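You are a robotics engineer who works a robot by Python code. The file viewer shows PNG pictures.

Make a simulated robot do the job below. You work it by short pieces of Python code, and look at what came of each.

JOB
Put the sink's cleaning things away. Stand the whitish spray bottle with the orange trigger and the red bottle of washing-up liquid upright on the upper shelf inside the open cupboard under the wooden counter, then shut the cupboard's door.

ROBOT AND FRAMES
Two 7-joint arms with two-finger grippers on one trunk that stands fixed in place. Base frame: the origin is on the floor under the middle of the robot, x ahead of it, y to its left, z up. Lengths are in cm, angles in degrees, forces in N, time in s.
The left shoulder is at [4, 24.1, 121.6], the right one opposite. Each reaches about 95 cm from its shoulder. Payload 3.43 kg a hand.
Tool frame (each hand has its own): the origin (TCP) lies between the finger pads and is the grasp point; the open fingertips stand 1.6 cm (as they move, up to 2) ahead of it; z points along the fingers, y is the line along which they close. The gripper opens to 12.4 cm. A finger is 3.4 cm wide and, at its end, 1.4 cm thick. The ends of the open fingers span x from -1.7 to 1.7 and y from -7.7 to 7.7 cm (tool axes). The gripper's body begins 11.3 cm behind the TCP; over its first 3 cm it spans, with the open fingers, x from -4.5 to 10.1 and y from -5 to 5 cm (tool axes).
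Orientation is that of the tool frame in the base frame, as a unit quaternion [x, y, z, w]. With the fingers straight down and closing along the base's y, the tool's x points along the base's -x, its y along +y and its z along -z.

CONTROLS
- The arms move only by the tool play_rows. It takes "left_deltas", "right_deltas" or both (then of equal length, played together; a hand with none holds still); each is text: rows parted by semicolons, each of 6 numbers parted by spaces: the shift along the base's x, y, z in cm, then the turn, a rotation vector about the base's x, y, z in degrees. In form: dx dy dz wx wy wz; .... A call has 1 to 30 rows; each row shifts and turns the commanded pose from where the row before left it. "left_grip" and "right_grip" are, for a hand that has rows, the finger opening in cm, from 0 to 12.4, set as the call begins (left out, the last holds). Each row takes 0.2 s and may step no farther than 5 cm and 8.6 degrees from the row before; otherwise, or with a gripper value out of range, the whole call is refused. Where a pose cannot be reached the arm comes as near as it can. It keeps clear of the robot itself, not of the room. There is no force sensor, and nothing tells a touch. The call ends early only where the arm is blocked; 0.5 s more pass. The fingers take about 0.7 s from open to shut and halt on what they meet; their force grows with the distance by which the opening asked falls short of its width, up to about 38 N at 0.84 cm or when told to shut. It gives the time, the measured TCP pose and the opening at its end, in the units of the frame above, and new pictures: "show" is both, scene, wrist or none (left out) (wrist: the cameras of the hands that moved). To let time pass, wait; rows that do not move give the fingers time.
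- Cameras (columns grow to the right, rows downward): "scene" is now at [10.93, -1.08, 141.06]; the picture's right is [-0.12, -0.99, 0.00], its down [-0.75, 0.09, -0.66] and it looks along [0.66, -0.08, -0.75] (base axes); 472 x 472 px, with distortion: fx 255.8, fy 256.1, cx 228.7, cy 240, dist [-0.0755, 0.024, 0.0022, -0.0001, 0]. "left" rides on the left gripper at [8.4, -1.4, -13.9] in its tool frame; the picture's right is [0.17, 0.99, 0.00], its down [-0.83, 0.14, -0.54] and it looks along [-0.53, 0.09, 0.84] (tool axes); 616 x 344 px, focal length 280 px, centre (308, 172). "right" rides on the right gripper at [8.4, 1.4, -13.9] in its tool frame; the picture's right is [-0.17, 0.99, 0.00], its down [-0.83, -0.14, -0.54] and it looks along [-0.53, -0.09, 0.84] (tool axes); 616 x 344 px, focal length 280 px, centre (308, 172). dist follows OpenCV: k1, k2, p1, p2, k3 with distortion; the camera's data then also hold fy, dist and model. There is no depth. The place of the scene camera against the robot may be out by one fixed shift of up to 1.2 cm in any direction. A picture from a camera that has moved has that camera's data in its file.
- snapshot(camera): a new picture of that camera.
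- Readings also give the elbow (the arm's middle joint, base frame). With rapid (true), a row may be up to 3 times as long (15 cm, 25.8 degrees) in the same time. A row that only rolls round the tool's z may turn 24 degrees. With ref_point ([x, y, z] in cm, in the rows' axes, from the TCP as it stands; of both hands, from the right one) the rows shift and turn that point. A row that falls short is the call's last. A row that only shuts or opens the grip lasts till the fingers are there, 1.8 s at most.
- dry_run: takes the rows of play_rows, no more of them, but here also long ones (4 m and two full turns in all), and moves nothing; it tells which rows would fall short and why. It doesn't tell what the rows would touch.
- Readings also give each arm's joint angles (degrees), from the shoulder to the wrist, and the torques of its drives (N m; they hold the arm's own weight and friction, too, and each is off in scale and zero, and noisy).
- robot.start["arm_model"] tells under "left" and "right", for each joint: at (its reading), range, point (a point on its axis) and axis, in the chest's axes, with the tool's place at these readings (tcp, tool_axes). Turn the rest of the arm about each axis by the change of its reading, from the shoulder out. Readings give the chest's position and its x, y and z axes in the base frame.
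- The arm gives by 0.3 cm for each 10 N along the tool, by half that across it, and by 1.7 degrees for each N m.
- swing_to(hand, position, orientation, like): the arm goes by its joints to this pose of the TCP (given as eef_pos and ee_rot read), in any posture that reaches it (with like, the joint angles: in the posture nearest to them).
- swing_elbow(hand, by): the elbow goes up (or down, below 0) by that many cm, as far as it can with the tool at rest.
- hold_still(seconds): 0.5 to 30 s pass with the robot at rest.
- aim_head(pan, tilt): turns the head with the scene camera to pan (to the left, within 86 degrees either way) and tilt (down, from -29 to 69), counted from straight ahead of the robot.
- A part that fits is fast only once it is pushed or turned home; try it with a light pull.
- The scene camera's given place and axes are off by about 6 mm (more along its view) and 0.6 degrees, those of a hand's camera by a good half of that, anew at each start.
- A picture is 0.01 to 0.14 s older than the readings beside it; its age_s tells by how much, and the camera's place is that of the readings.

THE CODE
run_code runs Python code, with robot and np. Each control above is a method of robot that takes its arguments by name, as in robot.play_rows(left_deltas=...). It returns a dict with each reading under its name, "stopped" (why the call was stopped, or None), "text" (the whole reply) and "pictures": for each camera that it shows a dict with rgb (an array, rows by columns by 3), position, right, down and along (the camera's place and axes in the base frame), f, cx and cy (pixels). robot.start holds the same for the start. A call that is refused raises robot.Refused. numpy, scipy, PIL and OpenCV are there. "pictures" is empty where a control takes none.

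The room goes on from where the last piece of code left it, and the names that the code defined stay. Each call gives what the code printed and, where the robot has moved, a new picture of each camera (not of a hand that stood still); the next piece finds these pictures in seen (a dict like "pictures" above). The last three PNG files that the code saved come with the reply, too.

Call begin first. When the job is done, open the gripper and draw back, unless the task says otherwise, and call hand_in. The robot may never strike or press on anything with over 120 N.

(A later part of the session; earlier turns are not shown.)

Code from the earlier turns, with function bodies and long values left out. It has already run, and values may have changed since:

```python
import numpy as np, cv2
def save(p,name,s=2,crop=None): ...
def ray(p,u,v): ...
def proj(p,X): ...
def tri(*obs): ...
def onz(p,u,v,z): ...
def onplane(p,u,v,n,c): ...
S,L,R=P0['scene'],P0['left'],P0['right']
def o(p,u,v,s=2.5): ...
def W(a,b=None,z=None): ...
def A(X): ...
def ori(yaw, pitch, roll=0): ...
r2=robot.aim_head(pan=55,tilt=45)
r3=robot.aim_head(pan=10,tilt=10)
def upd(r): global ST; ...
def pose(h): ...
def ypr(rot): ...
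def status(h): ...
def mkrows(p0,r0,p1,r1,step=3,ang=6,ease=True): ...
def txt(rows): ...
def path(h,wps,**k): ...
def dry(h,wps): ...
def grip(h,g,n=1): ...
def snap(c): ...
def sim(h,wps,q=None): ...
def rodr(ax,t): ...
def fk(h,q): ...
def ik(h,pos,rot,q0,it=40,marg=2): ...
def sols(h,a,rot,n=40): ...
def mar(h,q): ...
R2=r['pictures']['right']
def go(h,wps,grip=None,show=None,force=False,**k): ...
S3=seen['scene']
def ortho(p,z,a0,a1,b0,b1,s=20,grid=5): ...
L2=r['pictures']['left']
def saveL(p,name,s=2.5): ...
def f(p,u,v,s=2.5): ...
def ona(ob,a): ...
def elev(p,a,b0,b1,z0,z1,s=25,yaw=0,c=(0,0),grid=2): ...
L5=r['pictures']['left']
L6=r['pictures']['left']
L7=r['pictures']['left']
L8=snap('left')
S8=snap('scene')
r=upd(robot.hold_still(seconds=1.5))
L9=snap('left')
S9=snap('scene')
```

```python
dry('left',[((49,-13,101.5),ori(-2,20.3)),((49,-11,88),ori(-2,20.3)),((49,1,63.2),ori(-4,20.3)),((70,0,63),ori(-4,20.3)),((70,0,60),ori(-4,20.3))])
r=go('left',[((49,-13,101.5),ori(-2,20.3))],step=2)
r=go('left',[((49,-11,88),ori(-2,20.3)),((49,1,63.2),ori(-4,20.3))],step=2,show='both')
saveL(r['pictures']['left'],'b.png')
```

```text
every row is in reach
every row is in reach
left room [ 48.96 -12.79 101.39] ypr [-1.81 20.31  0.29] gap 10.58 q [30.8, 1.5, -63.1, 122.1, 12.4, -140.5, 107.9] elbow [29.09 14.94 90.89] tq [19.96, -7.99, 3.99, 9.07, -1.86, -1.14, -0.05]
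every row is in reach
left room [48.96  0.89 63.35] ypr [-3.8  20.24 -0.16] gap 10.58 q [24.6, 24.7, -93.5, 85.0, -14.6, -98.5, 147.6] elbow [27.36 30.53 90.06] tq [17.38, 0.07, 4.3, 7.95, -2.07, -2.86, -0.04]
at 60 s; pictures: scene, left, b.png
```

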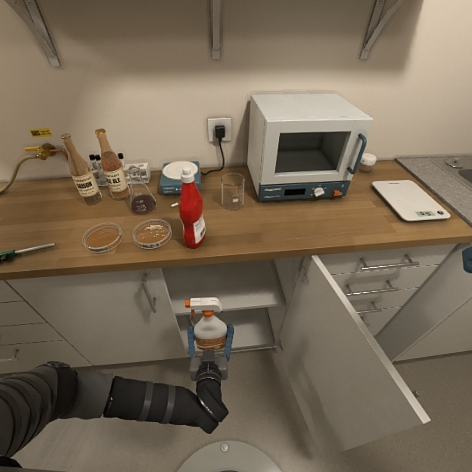

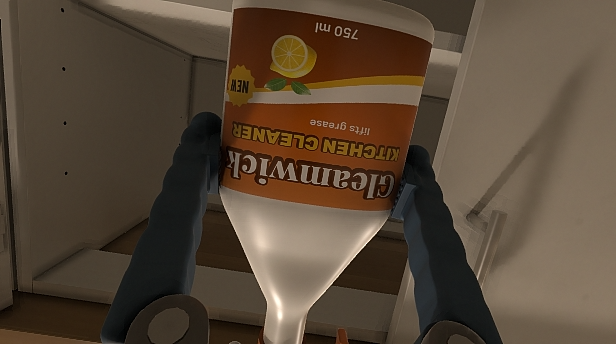

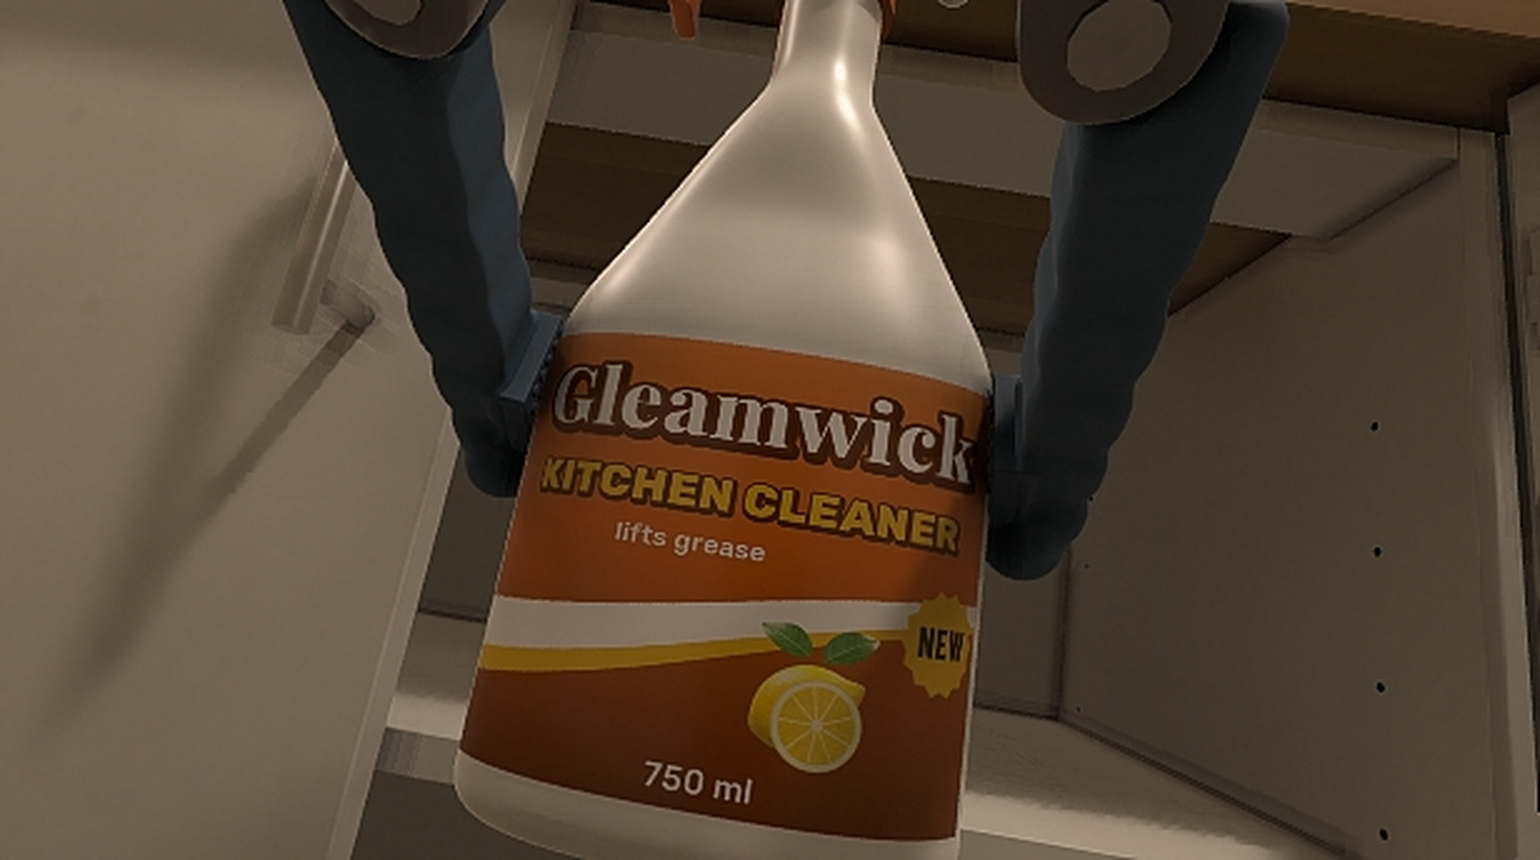

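```python
r=go('left',[((58,0,63.1),ori(-4,20.3)),((70,0,63),ori(-4,20.3))],step=1.5,show='both')
saveL(r['pictures']['left'],'b.png');save(r['pictures']['scene'],'a.png',5,(130,230,330,400))
```

```text
every row is in reach
left room [70.04  0.11 62.98] ypr [-4.22 20.3  -0.14] gap 10.58 q [41.9, 16.3, -96.2, 52.8, -15.3, -66.1, 144.4] elbow [35.03 22.61 94.19] tq [28.58, -0.32, 5.07, 2.77, -1.56, -2.88, -0.04]
at 64 s; pictures: scene, left, b.png, a.png
```

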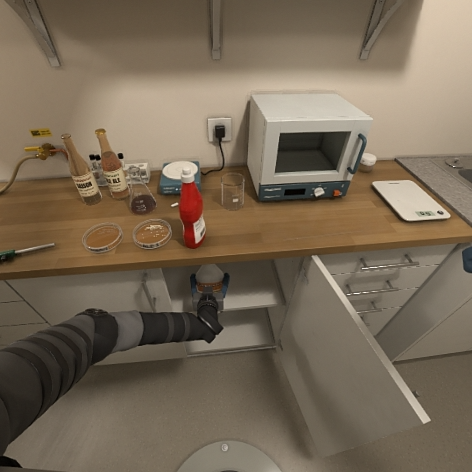

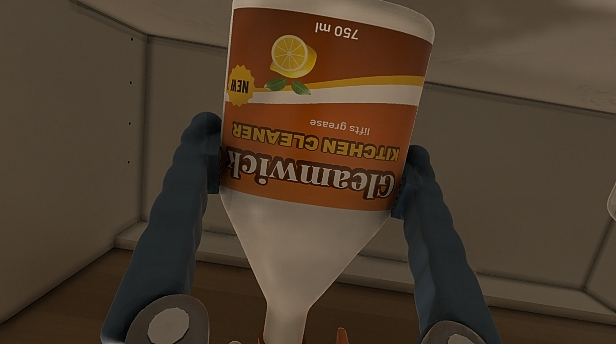

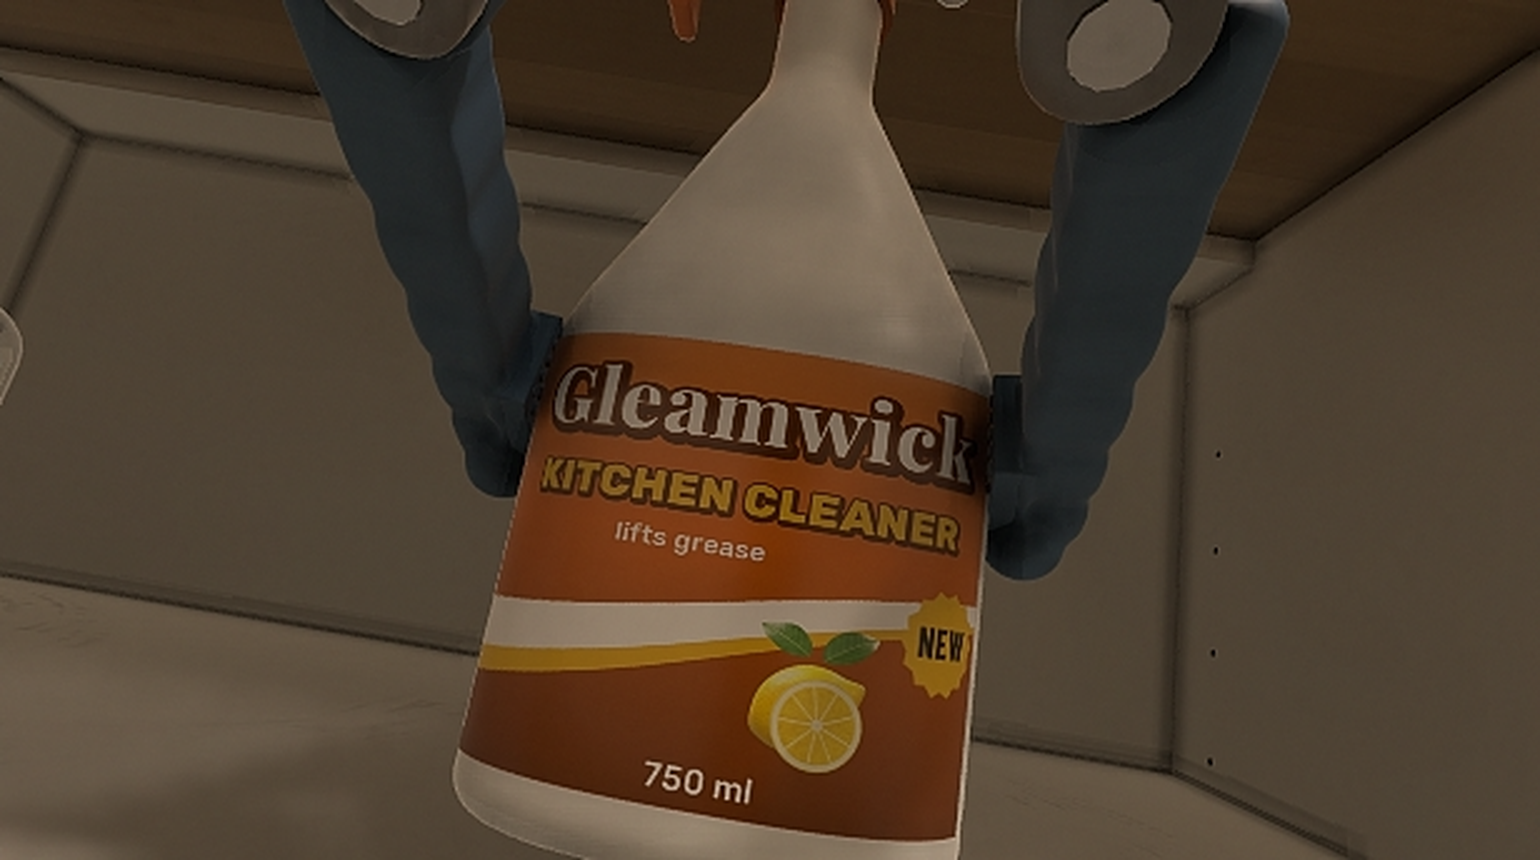

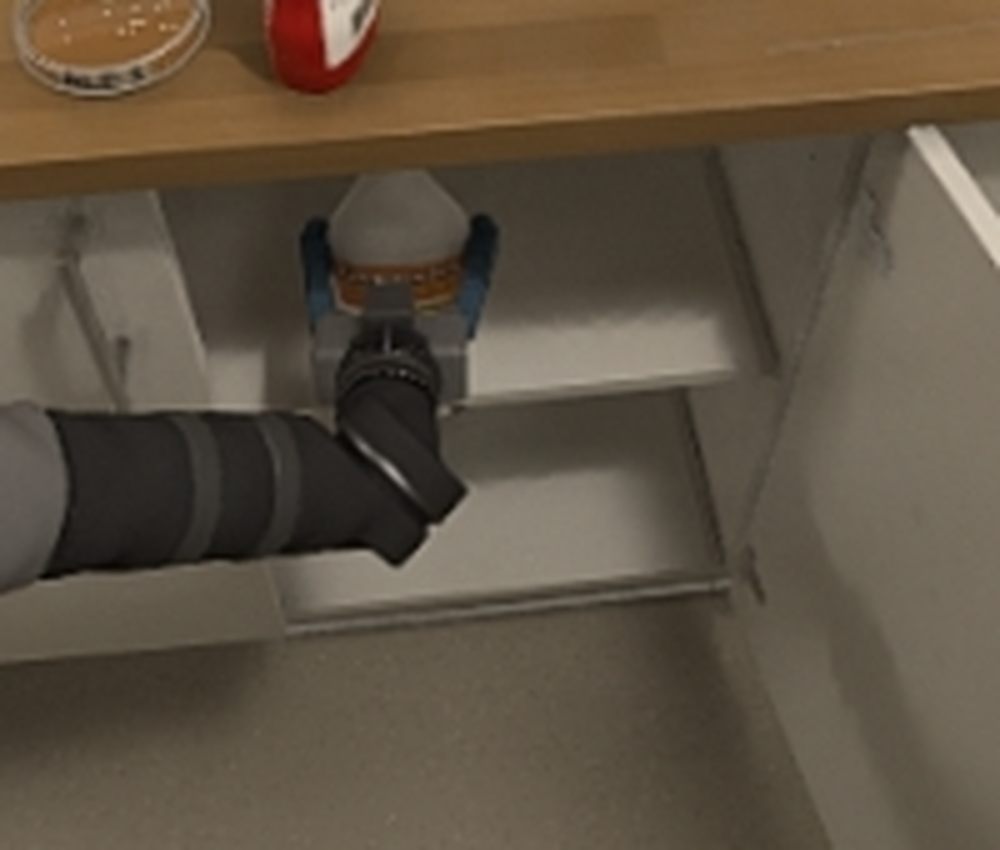

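```python
def step(h,d,n=1,pad=1,grip=None):
    rows=[np.r_[W(d)/n,0,0,0]]*n+[np.zeros(6)]*pad
    kw={h+'_deltas':txt(rows)}
    if grip is not None: kw[h+'_grip']=grip
    r=upd(robot.play_rows(**kw));status(h);return r
r=step('left',(0,0,-1.4),3);t0=np.array(r['left_joint torques'])
for i in range(7):
    r=step('left',(0,0,-0.25))
    t=np.array(r['left_joint torques'])
    if t[5]-t0[5]>1.0 or t0[0]-t[0]>4.5: print('touch');break
saveL(snap('left'),'b.png')
```

```text
left room [69.99  0.08 61.47] ypr [-4.11 20.39 -0.03] gap 10.58 q [41.9, 13.8, -98.8, 47.4, -16.2, -64.3, 147.7] elbow [35.03 21.55 94.11] tq [28.25, -0.75, 4.44, 2.06, -1.47, -3.08, -0.07]
left room [70.07  0.13 61.42] ypr [-4.11 20.39 -0.03] gap 10.58 q [41.7, 13.6, -98.8, 46.9, -16.4, -64.2, 147.9] elbow [34.81 21.08 93.93] tq [28.12, -0.16, 4.58, 2.45, -1.55, -3.02, -0.02]
left room [70.04  0.11 61.15] ypr [-4.11 20.39 -0.03] gap 10.58 q [41.6, 13.1, -98.9, 45.8, -16.9, -63.7, 148.3] elbow [34.67 21.14 93.96] tq [27.81, -0.58, 4.08, 2.61, -1.5, -2.98, -0.03]
left room [69.95  0.   60.84] ypr [-4.18 20.38  0.04] gap 10.58 q [41.3, 12.4, -99.0, 44.4, -17.4, -63.2, 148.8] elbow [34.43 20.51 94.13] tq [28.45, -1.09, 4.22, 1.6, -1.42, -2.79, 0.02]
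left room [70.1   0.09 60.51] ypr [-4.11 20.39 -0.03] gap 10.58 q [41.2, 11.8, -99.2, 43.2, -17.9, -62.6, 149.3] elbow [34.01 20.2  93.67] tq [27.96, -1.11, 4.02, 1.7, -1.42, -2.98, 0.01]
left room [69.96 -0.02 60.53] ypr [-3.98 20.2   0.22] gap 10.58 q [41.1, 11.4, -99.2, 42.4, -18.0, -62.5, 149.2] elbow [34.2  19.93 93.45] tq [25.07, -1.15, 3.84, 1.47, -0.88, -1.46, 0.06]
touch
at 68 s; pictures: scene, left, b.png
```

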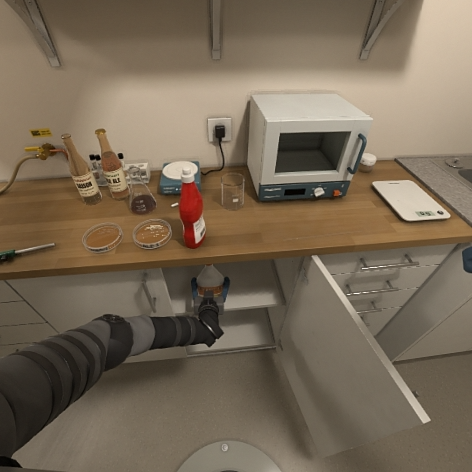

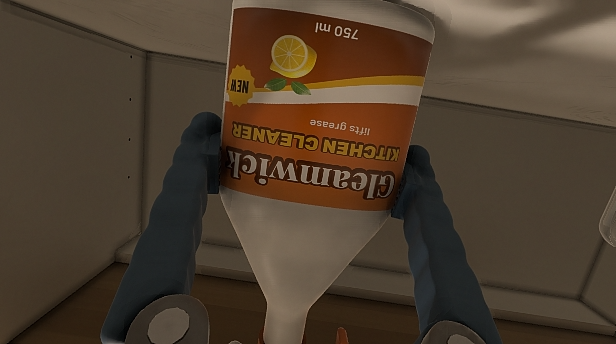

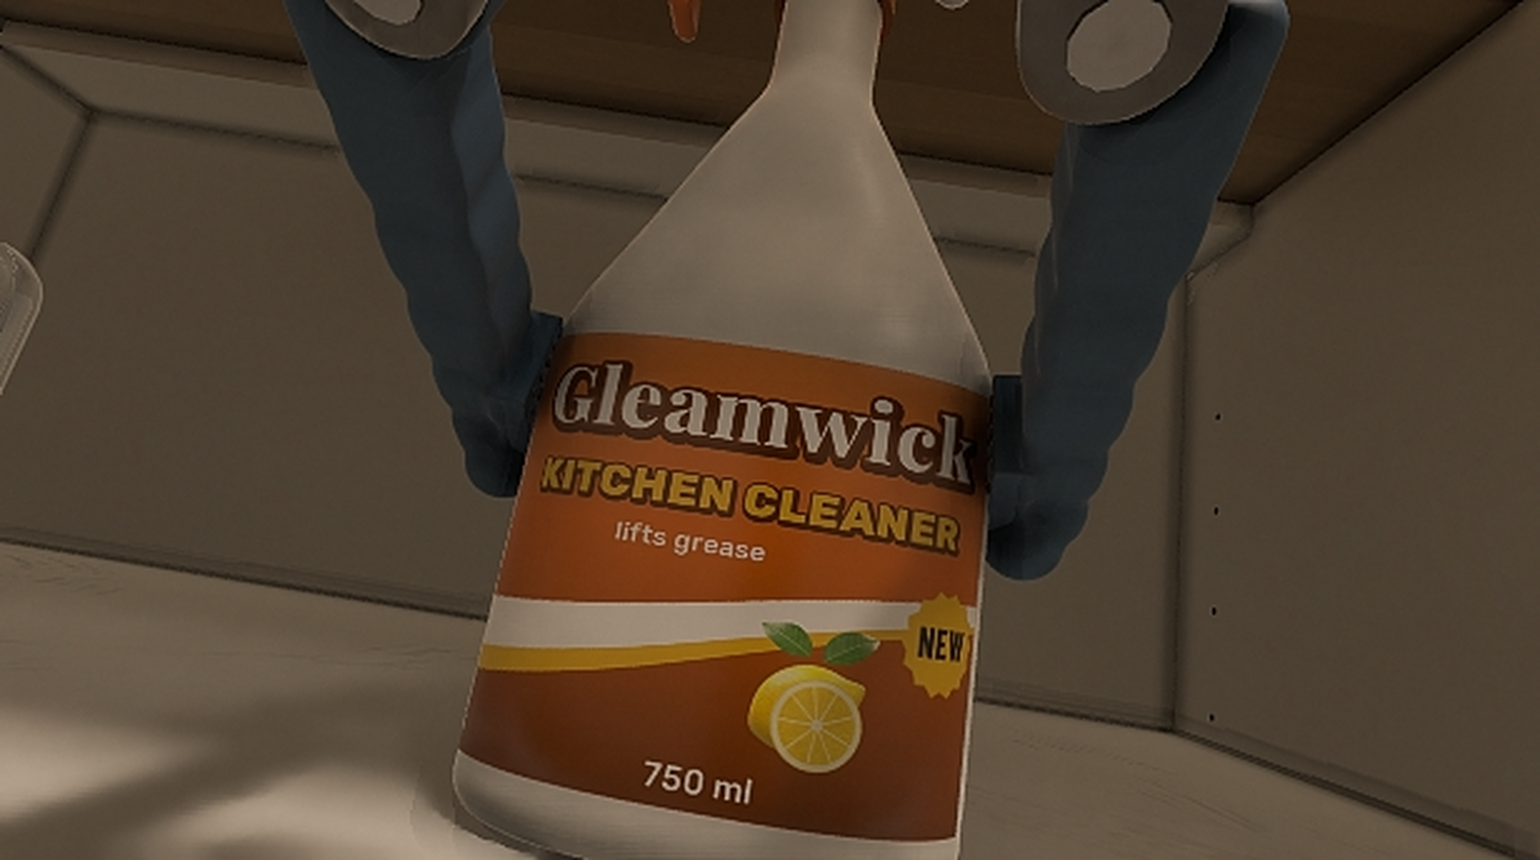

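```python
grip('left',11.2);grip('left',12.4)
r=upd(robot.hold_still(seconds=0.7));status('left')
saveL(snap('left'),'b.png')
```

```text
left room [69.99  0.04 60.39] ypr [-4.16 20.27  0.2 ] gap 11.25 q [41.0, 11.0, -99.3, 41.6, -18.3, -62.1, 149.6] elbow [33.75 19.89 93.61] tq [21.89, -0.89, 2.97, 1.45, -0.59, -0.94, 0.01]
left room [69.98  0.04 60.38] ypr [-4.16 20.27  0.2 ] gap 12.4 q [41.0, 11.0, -99.3, 41.5, -18.3, -62.1, 149.6] elbow [33.75 19.89 93.61] tq [22.53, -0.7, 3.26, 1.7, -0.54, -1.05, -0.01]
left room [69.99  0.03 60.39] ypr [-4.16 20.27  0.2 ] gap 12.4 q [41.0, 11.0, -99.3, 41.5, -18.3, -62.1, 149.6] elbow [33.75 19.89 93.61] tq [22.46, -0.45, 3.03, 1.58, -0.55, -1.07, -0.01]
at 71 s; pictures: scene, left, b.png
```

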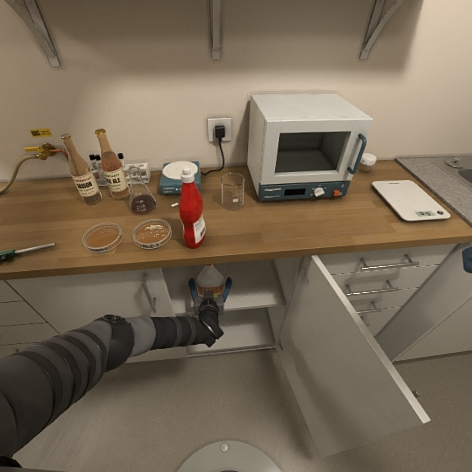

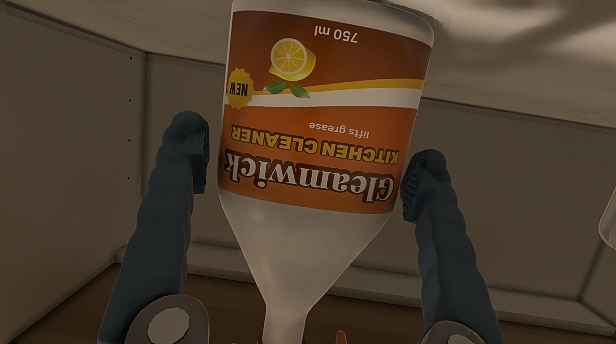

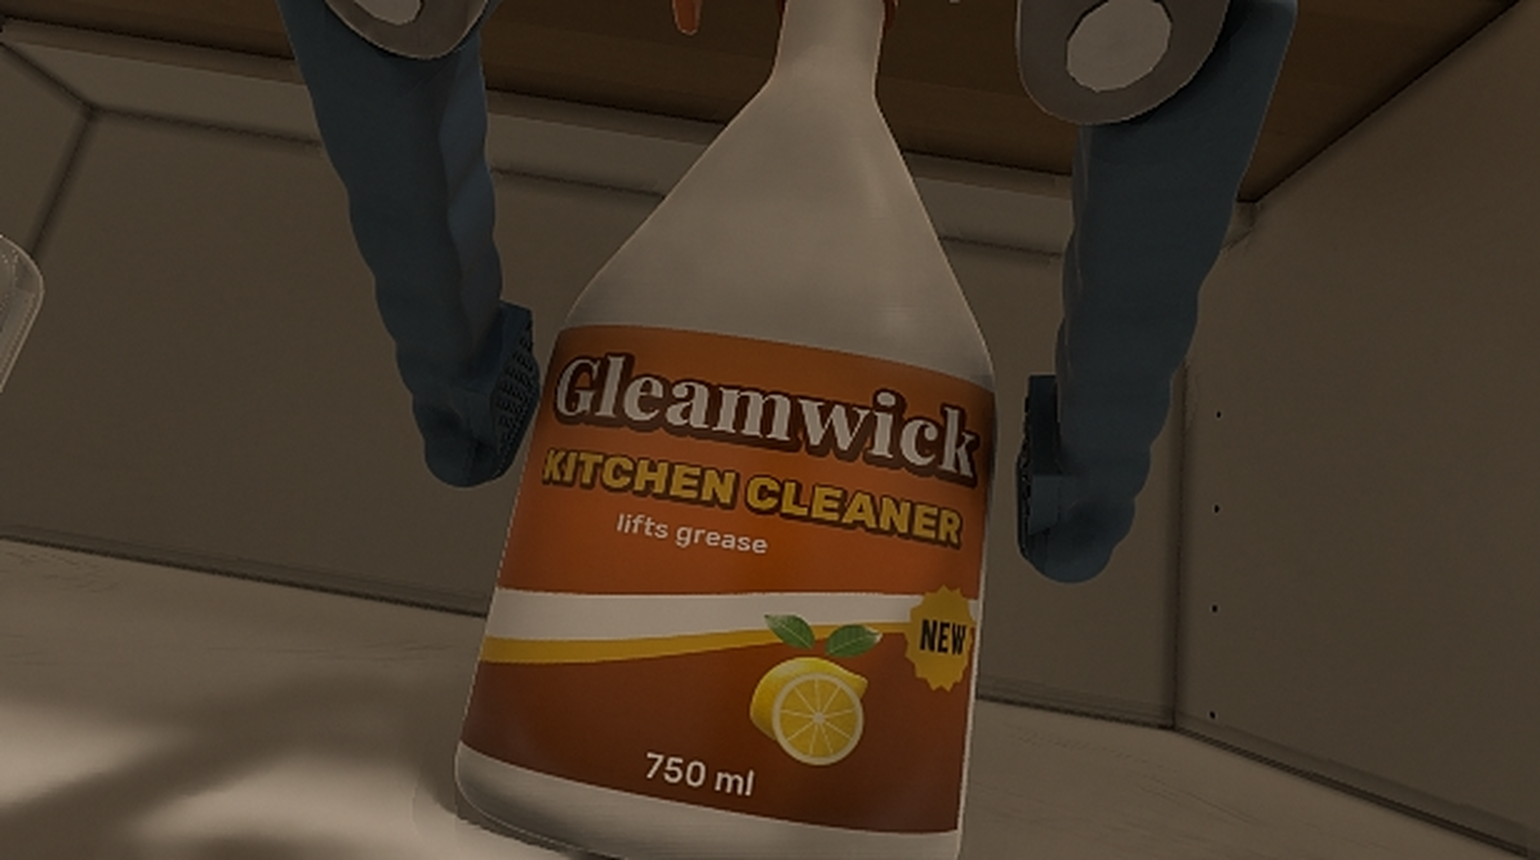

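```python
r=go('left',[((63,0.5,61.8),ori(-4,20.3))],step=1.2)
r=go('left',[((48,-2,66),ori(-4,25))],step=2.5,show='both');L10=r['pictures']['left'];saveL(L10,'b.png')
S10=r['pictures']['scene']
views=[L,S3,r3['pictures']['scene'],r2['pictures']['scene'],L2,L5,L6,L7]
ims=[]
for z in (91.5,101.5):
    ims.append(np.hstack([ortho(p,z,56,72,-4,10,20,2) for p in [L,S3,L2,L6,R2]]))
save(np.vstack(ims),'a.png',1.1)
save(np.hstack([elev(p,0,-8,8,89,115,25,yaw=y,c=(63.6,3.0)) for p,y in [(L,-25),(S10,8),(L2,33),(L6,44)]]),'c.png',1)
```

```text
every row is in reach
left room [63.06  0.6  61.69] ypr [-4.24 20.41 -0.3 ] gap 12.4 q [36.6, 19.8, -95.9, 64.0, -14.7, -77.2, 146.7] elbow [32.86 25.65 93.01] tq [19.14, 0.78, 3.94, 4.12, -0.72, -0.9, 0.01]
every row is in reach
left room [48.1  -2.11 66.03] ypr [-3.54 24.77  0.28] gap 12.4 q [25.5, 23.7, -90.7, 92.1, -7.3, -101.5, 140.3] elbow [27.78 29.88 89.97] tq [12.82, -0.02, 3.21, 7.2, -0.89, -0.91, -0.01]
at 75 s; pictures: scene, left, b.png, a.png, c.png
```

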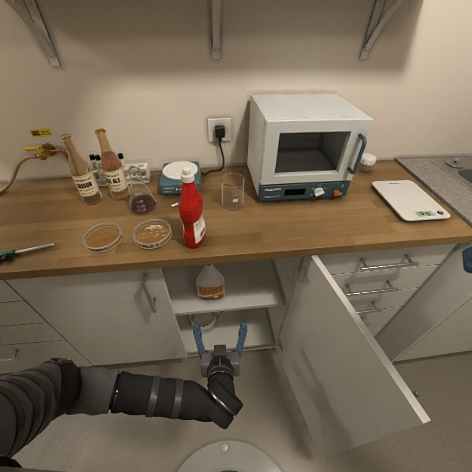

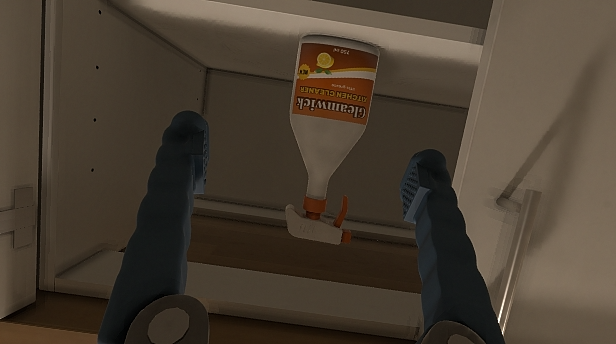

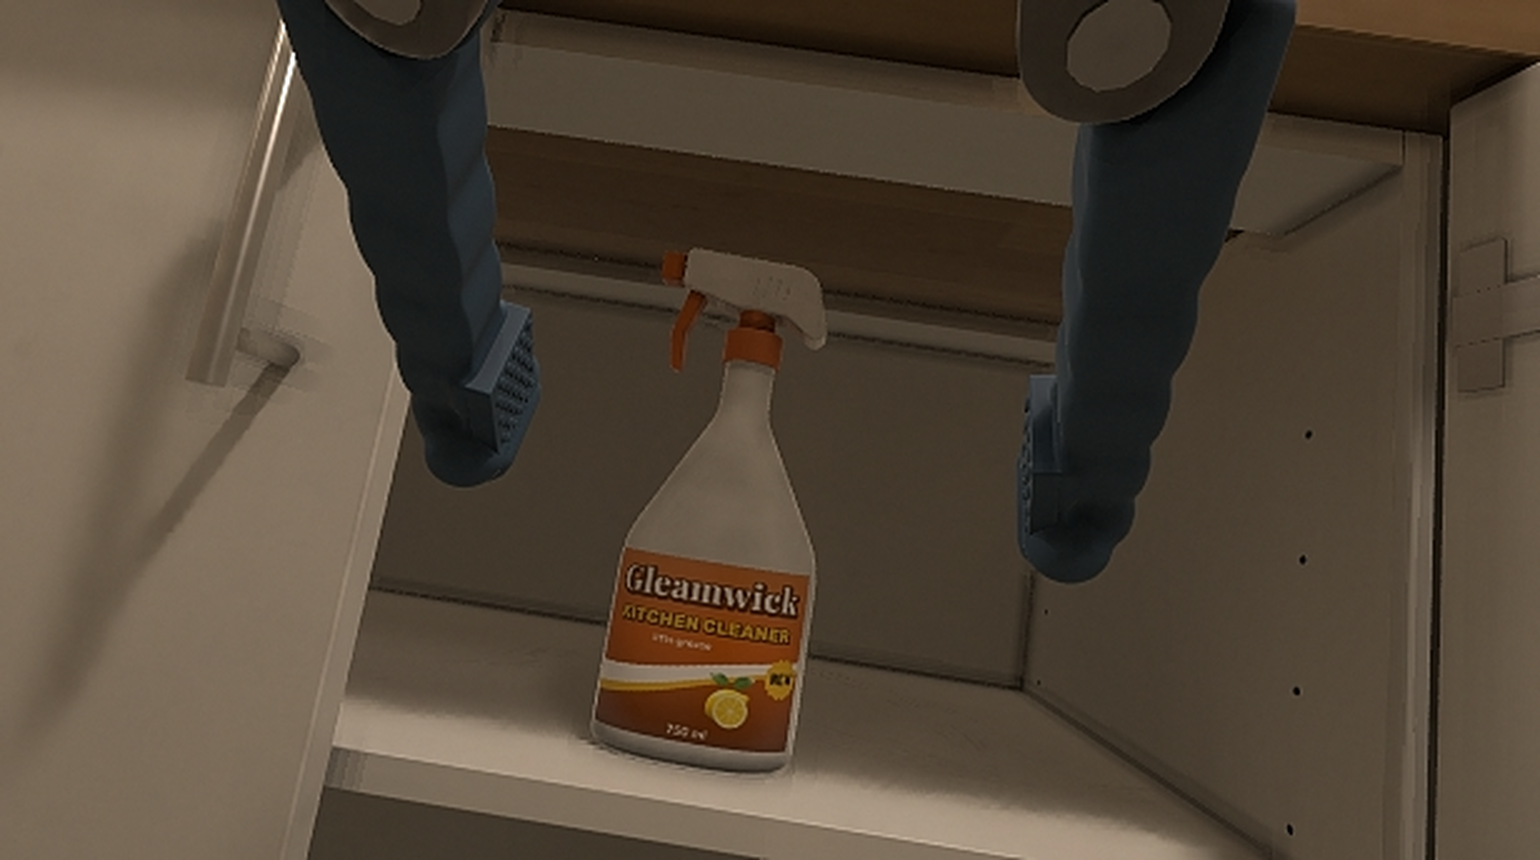

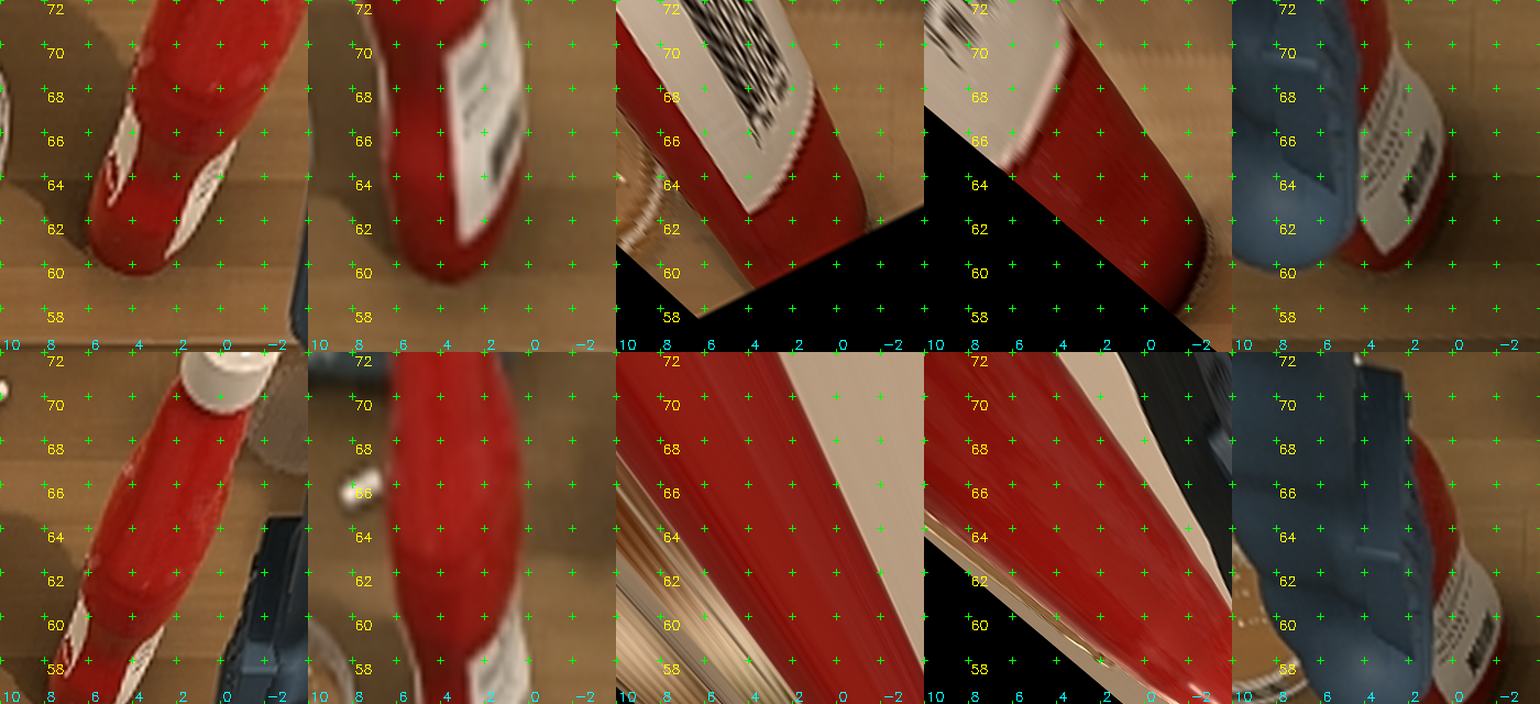

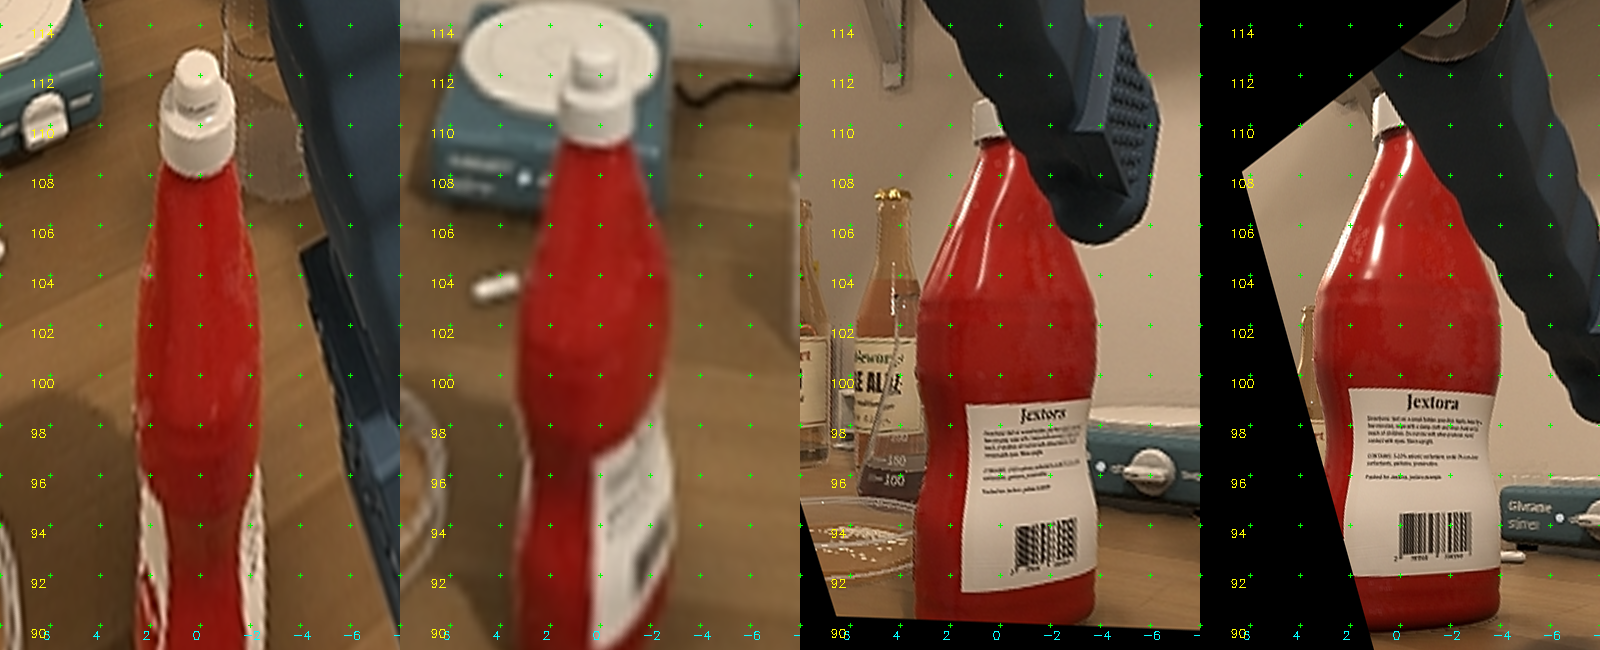

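```python
for pit in (24,28):
  for pre in [((55.5,3,100),-5),((56,4,99),-10),((55,2,101),0)]:
    print(pit,pre,end=': ')
    dry('left',[((48,-8,86),ori(-2,pit)),((52,-5,98),ori(0,pit)),(pre[0],ori(pre[1],pit)),((63.6,2.85,101.3),ori(-22,pit)),((63.6,2.85,103.5),ori(-22,pit)),((60,-7,103.5),ori(-8,pit)),((49,-13,103),ori(-4,pit)),((49,-12,88),ori(-4,pit)),((50,-10,66),ori(-10,pit)),((70.5,-13.5,65.5),ori(-10,pit)),((70.5,-13.5,62.5),ori(-10,pit))])
```

```text
24 ((55.5, 3, 100), -5): every row is in reach
24 ((56, 4, 99), -10): every row is in reach
24 ((55, 2, 101), 0): every row is in reach
28 ((55.5, 3, 100), -5): every row is in reach
28 ((56, 4, 99), -10): every row is in reach
28 ((55, 2, 101), 0): every row is in reach
at 75 s; pictures: scene
```

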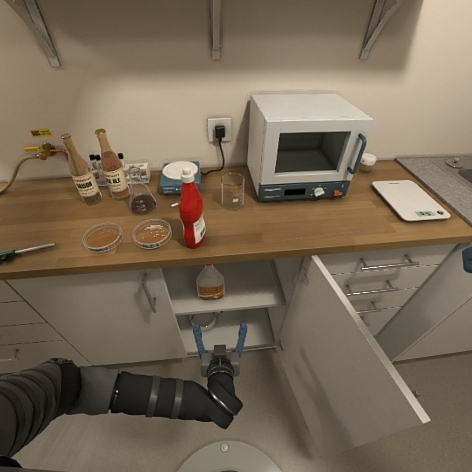

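```python
r=go('left',[((48,-8,86),ori(-2,26)),((52,-5,98),ori(0,26)),((56,4,99),ori(-10,26))],step=2.5,show='both');L11=r['pictures']['left'];saveL(L11,'b.png')
save(elev(L11,0,-8,8,89,115,35,yaw=-10,c=(63.6,2.85)),'a.png',1)
```

```text
every row is in reach
left room [56.    4.06 99.18] ypr [-9.98 26.28  0.02] gap 12.4 q [33.3, 41.8, -53.3, 139.5, 32.6, -115.1, 104.0] elbow [33.24 39.15 98.43] tq [16.23, 3.85, 4.69, 5.01, -0.7, -0.12, -0.06]
at 80 s; pictures: scene, left, b.png, a.png
```

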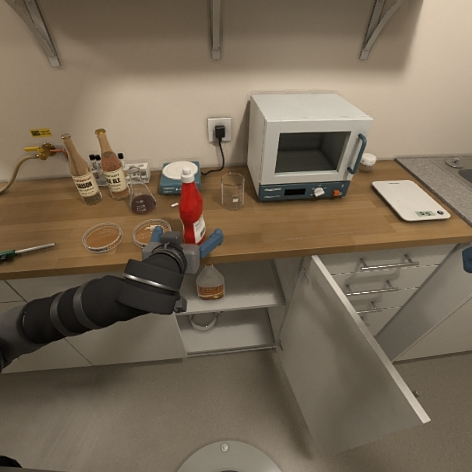

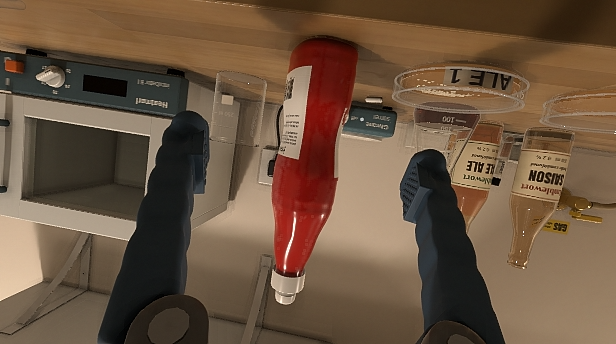

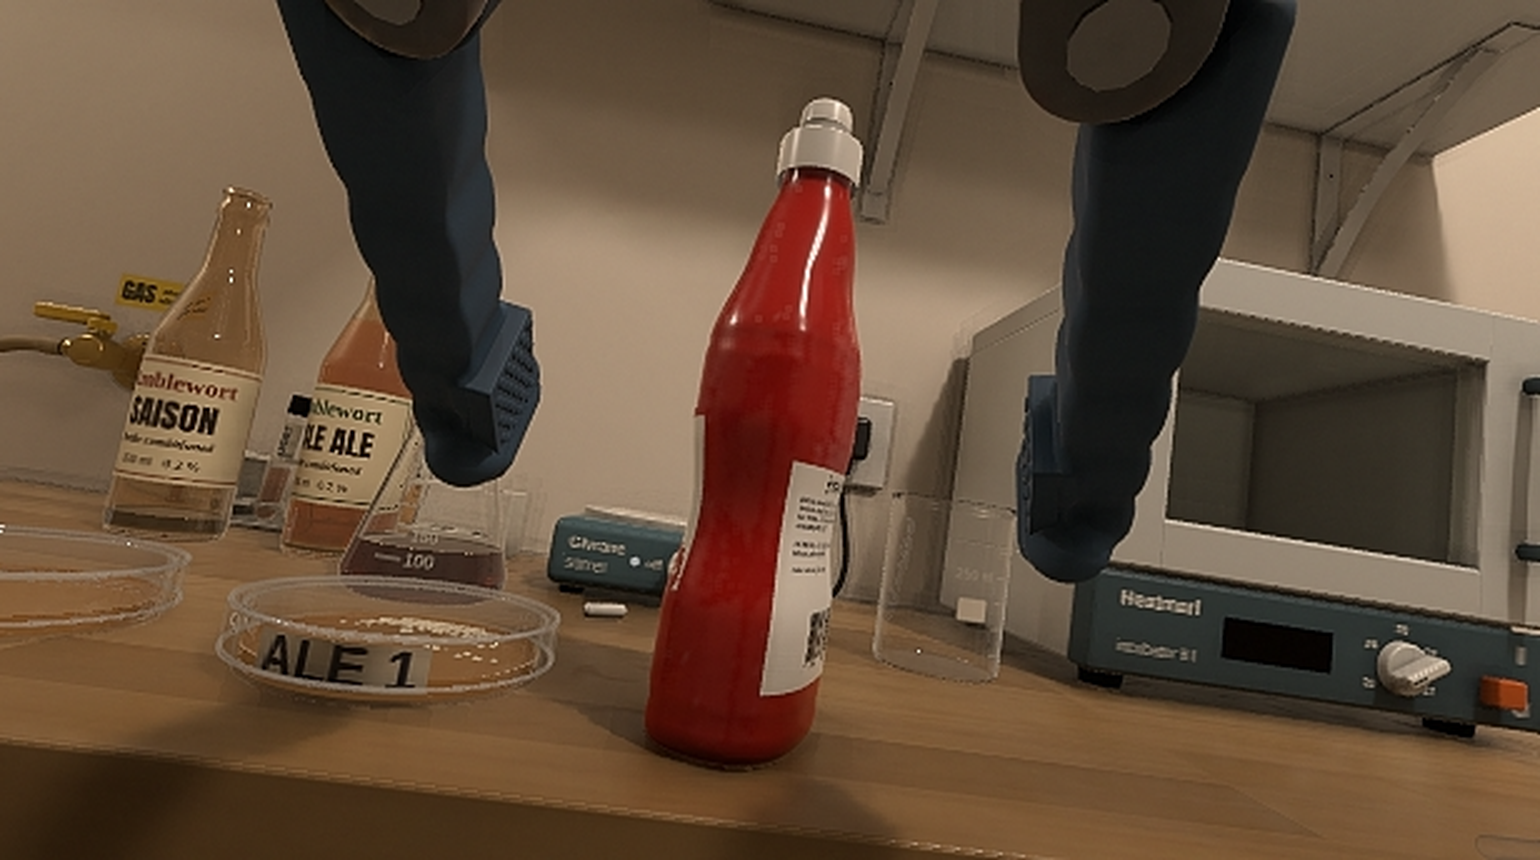

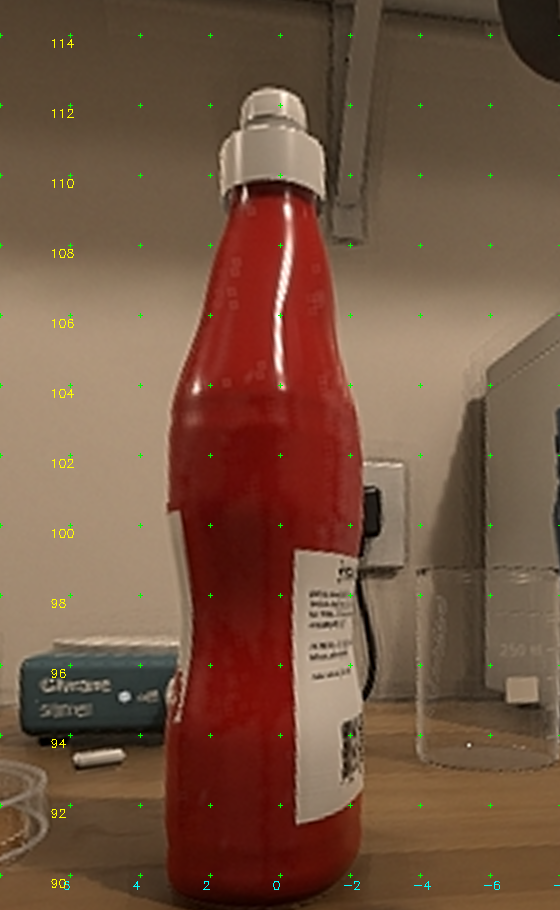

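```python
r=go('left',[((63.6,3.0,101.0),ori(-23,26))],step=1.5,ang=3,show='both');L12=r['pictures']['left'];saveL(L12,'b.png')
save(elev(L12,0,-8,8,89,115,35,yaw=-23,c=(63.6,3.0)),'a.png',1)
```

```text
every row is in reach
left room [ 63.5    3.19 100.9 ] ypr [-23.2   25.55   0.06] gap 12.4 q [43.2, 51.6, -53.9, 128.7, 34.6, -80.8, 84.7] elbow [ 35.24  43.56 104.51] tq [17.9, 5.93, 6.13, 3.79, -0.74, 0.26, -0.04]
at 83 s; pictures: scene, left, b.png, a.png
```

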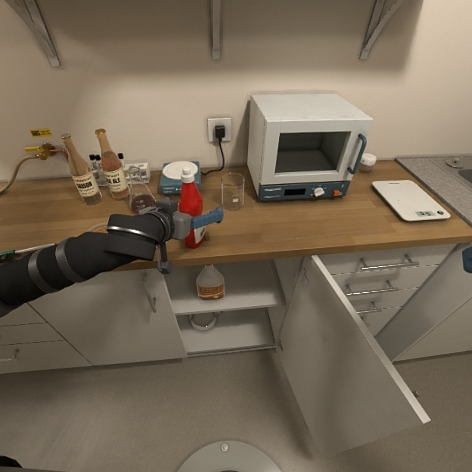

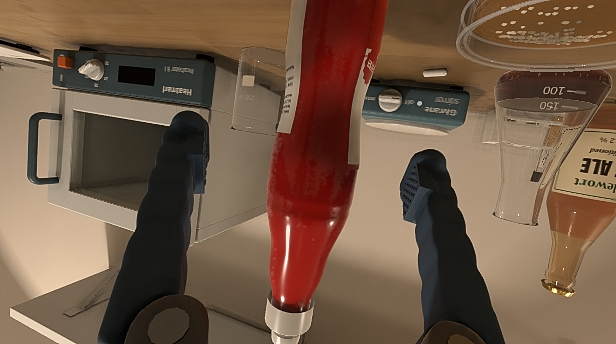

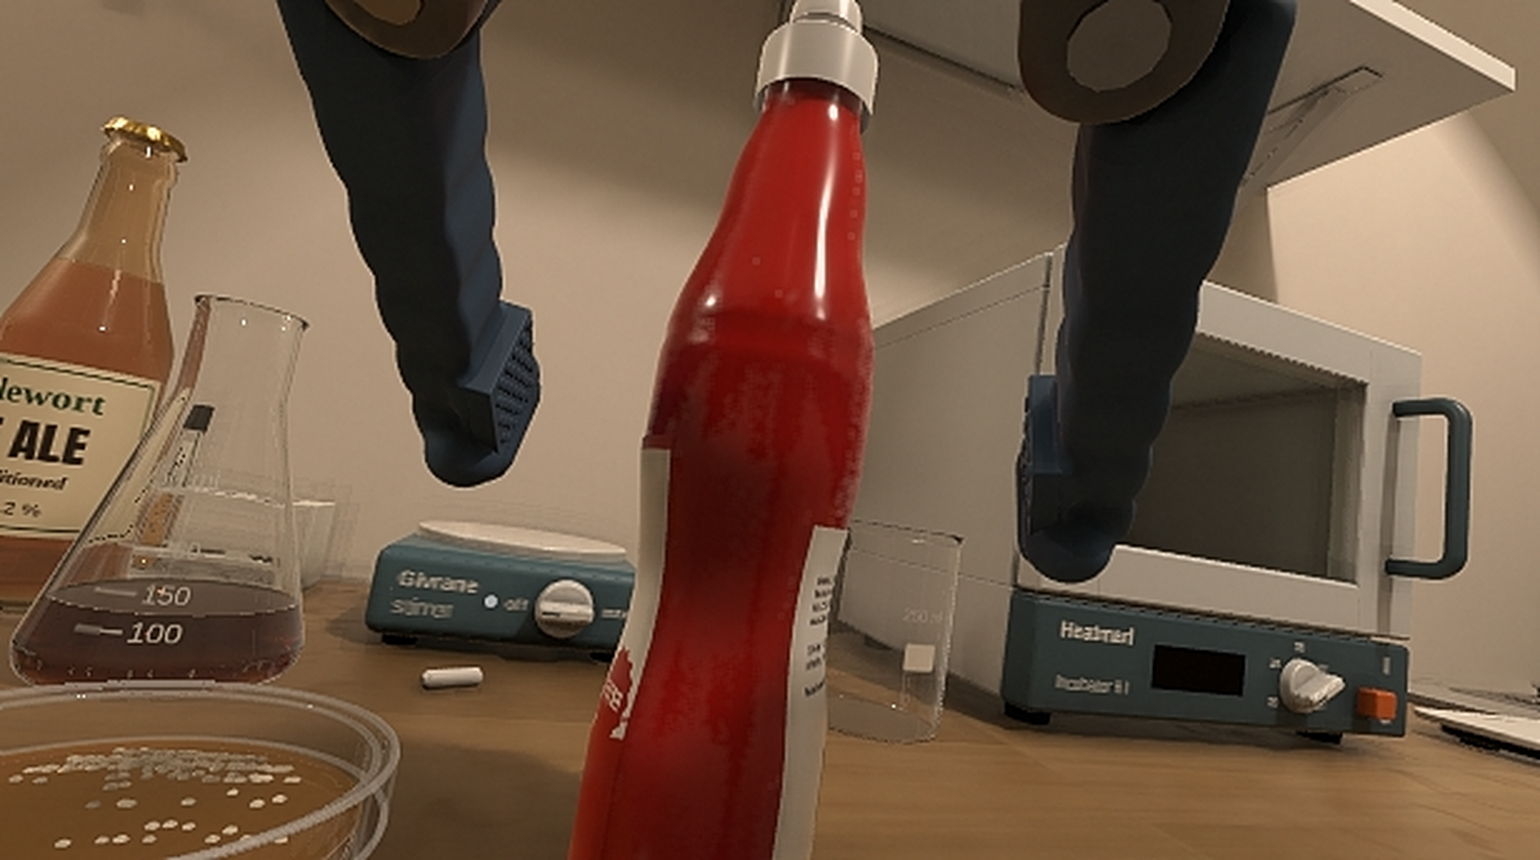

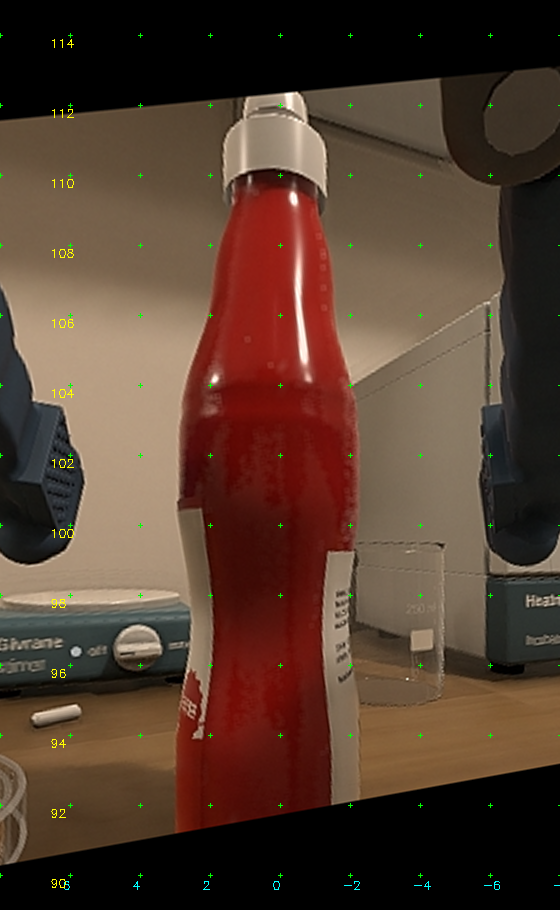

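```python
go('left',[((63.7,3.35,101.0),ori(-23,26))],grip=7.0)
grip('left',5.6);r=grip('left',4.6)
g=r['left_finger_gap'];r=grip('left',round(g-0.7,2))
G_red=pose('left');L13=snap('left');saveL(L13,'a.png')
r=go('left',[((63.7,3.35,103.5),ori(-23,26))],step=0.8)
r=upd(robot.hold_still(seconds=1.0));status('left');L14=snap('left');saveL(L14,'b.png')
```

```text
every row is in reach
left room [ 63.64   3.1  100.99] ypr [-23.03  26.37  -0.2 ] gap 6.93 q [43.7, 51.4, -53.6, 128.4, 36.1, -81.6, 84.7] elbow [ 35.36  43.19 104.98] tq [18.11, 5.08, 6.35, 4.27, -0.67, 0.05, 0.03]
left room [ 63.64   3.1  100.98] ypr [-23.03  26.37  -0.2 ] gap 5.57 q [43.7, 51.4, -53.6, 128.4, 36.1, -81.6, 84.7] elbow [ 35.36  43.19 104.98] tq [18.52, 5.47, 6.05, 4.05, -0.73, 0.19, -0.03]
left room [ 63.63   3.08 100.99] ypr [-22.91  26.28  -0.09] gap 4.91 q [43.7, 51.4, -53.6, 128.4, 36.1, -81.6, 84.6] elbow [ 35.36  43.19 104.98] tq [18.87, 5.48, 6.28, 3.81, -0.71, -0.1, -0.02]
left room [ 63.63   3.08 100.99] ypr [-23.09  26.27  -0.13] gap 4.91 q [43.7, 51.3, -53.6, 128.4, 36.1, -81.7, 84.6] elbow [ 35.36  43.19 104.98] tq [18.87, 5.3, 6.26, 3.83, -0.76, 0.08, 0.01]
every row is in reach
left room [ 63.9    3.35 103.43] ypr [-22.97  25.96   0.  ] gap 4.91 q [45.9, 51.8, -52.1, 129.5, 40.3, -84.1, 84.2] elbow [ 36.12  43.59 105.77] tq [22.85, 4.92, 8.07, 5.1, -1.47, 0.2, 0.04]
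left room [ 63.91   3.34 103.44] ypr [-22.97  25.87   0.01] gap 4.91 q [45.9, 51.7, -52.1, 129.5, 40.2, -84.0, 84.2] elbow [ 36.12  43.59 105.77] tq [22.47, 5.16, 7.97, 4.56, -1.48, 0.3, -0.02]
at 88 s; pictures: scene, left, a.png, b.png
```

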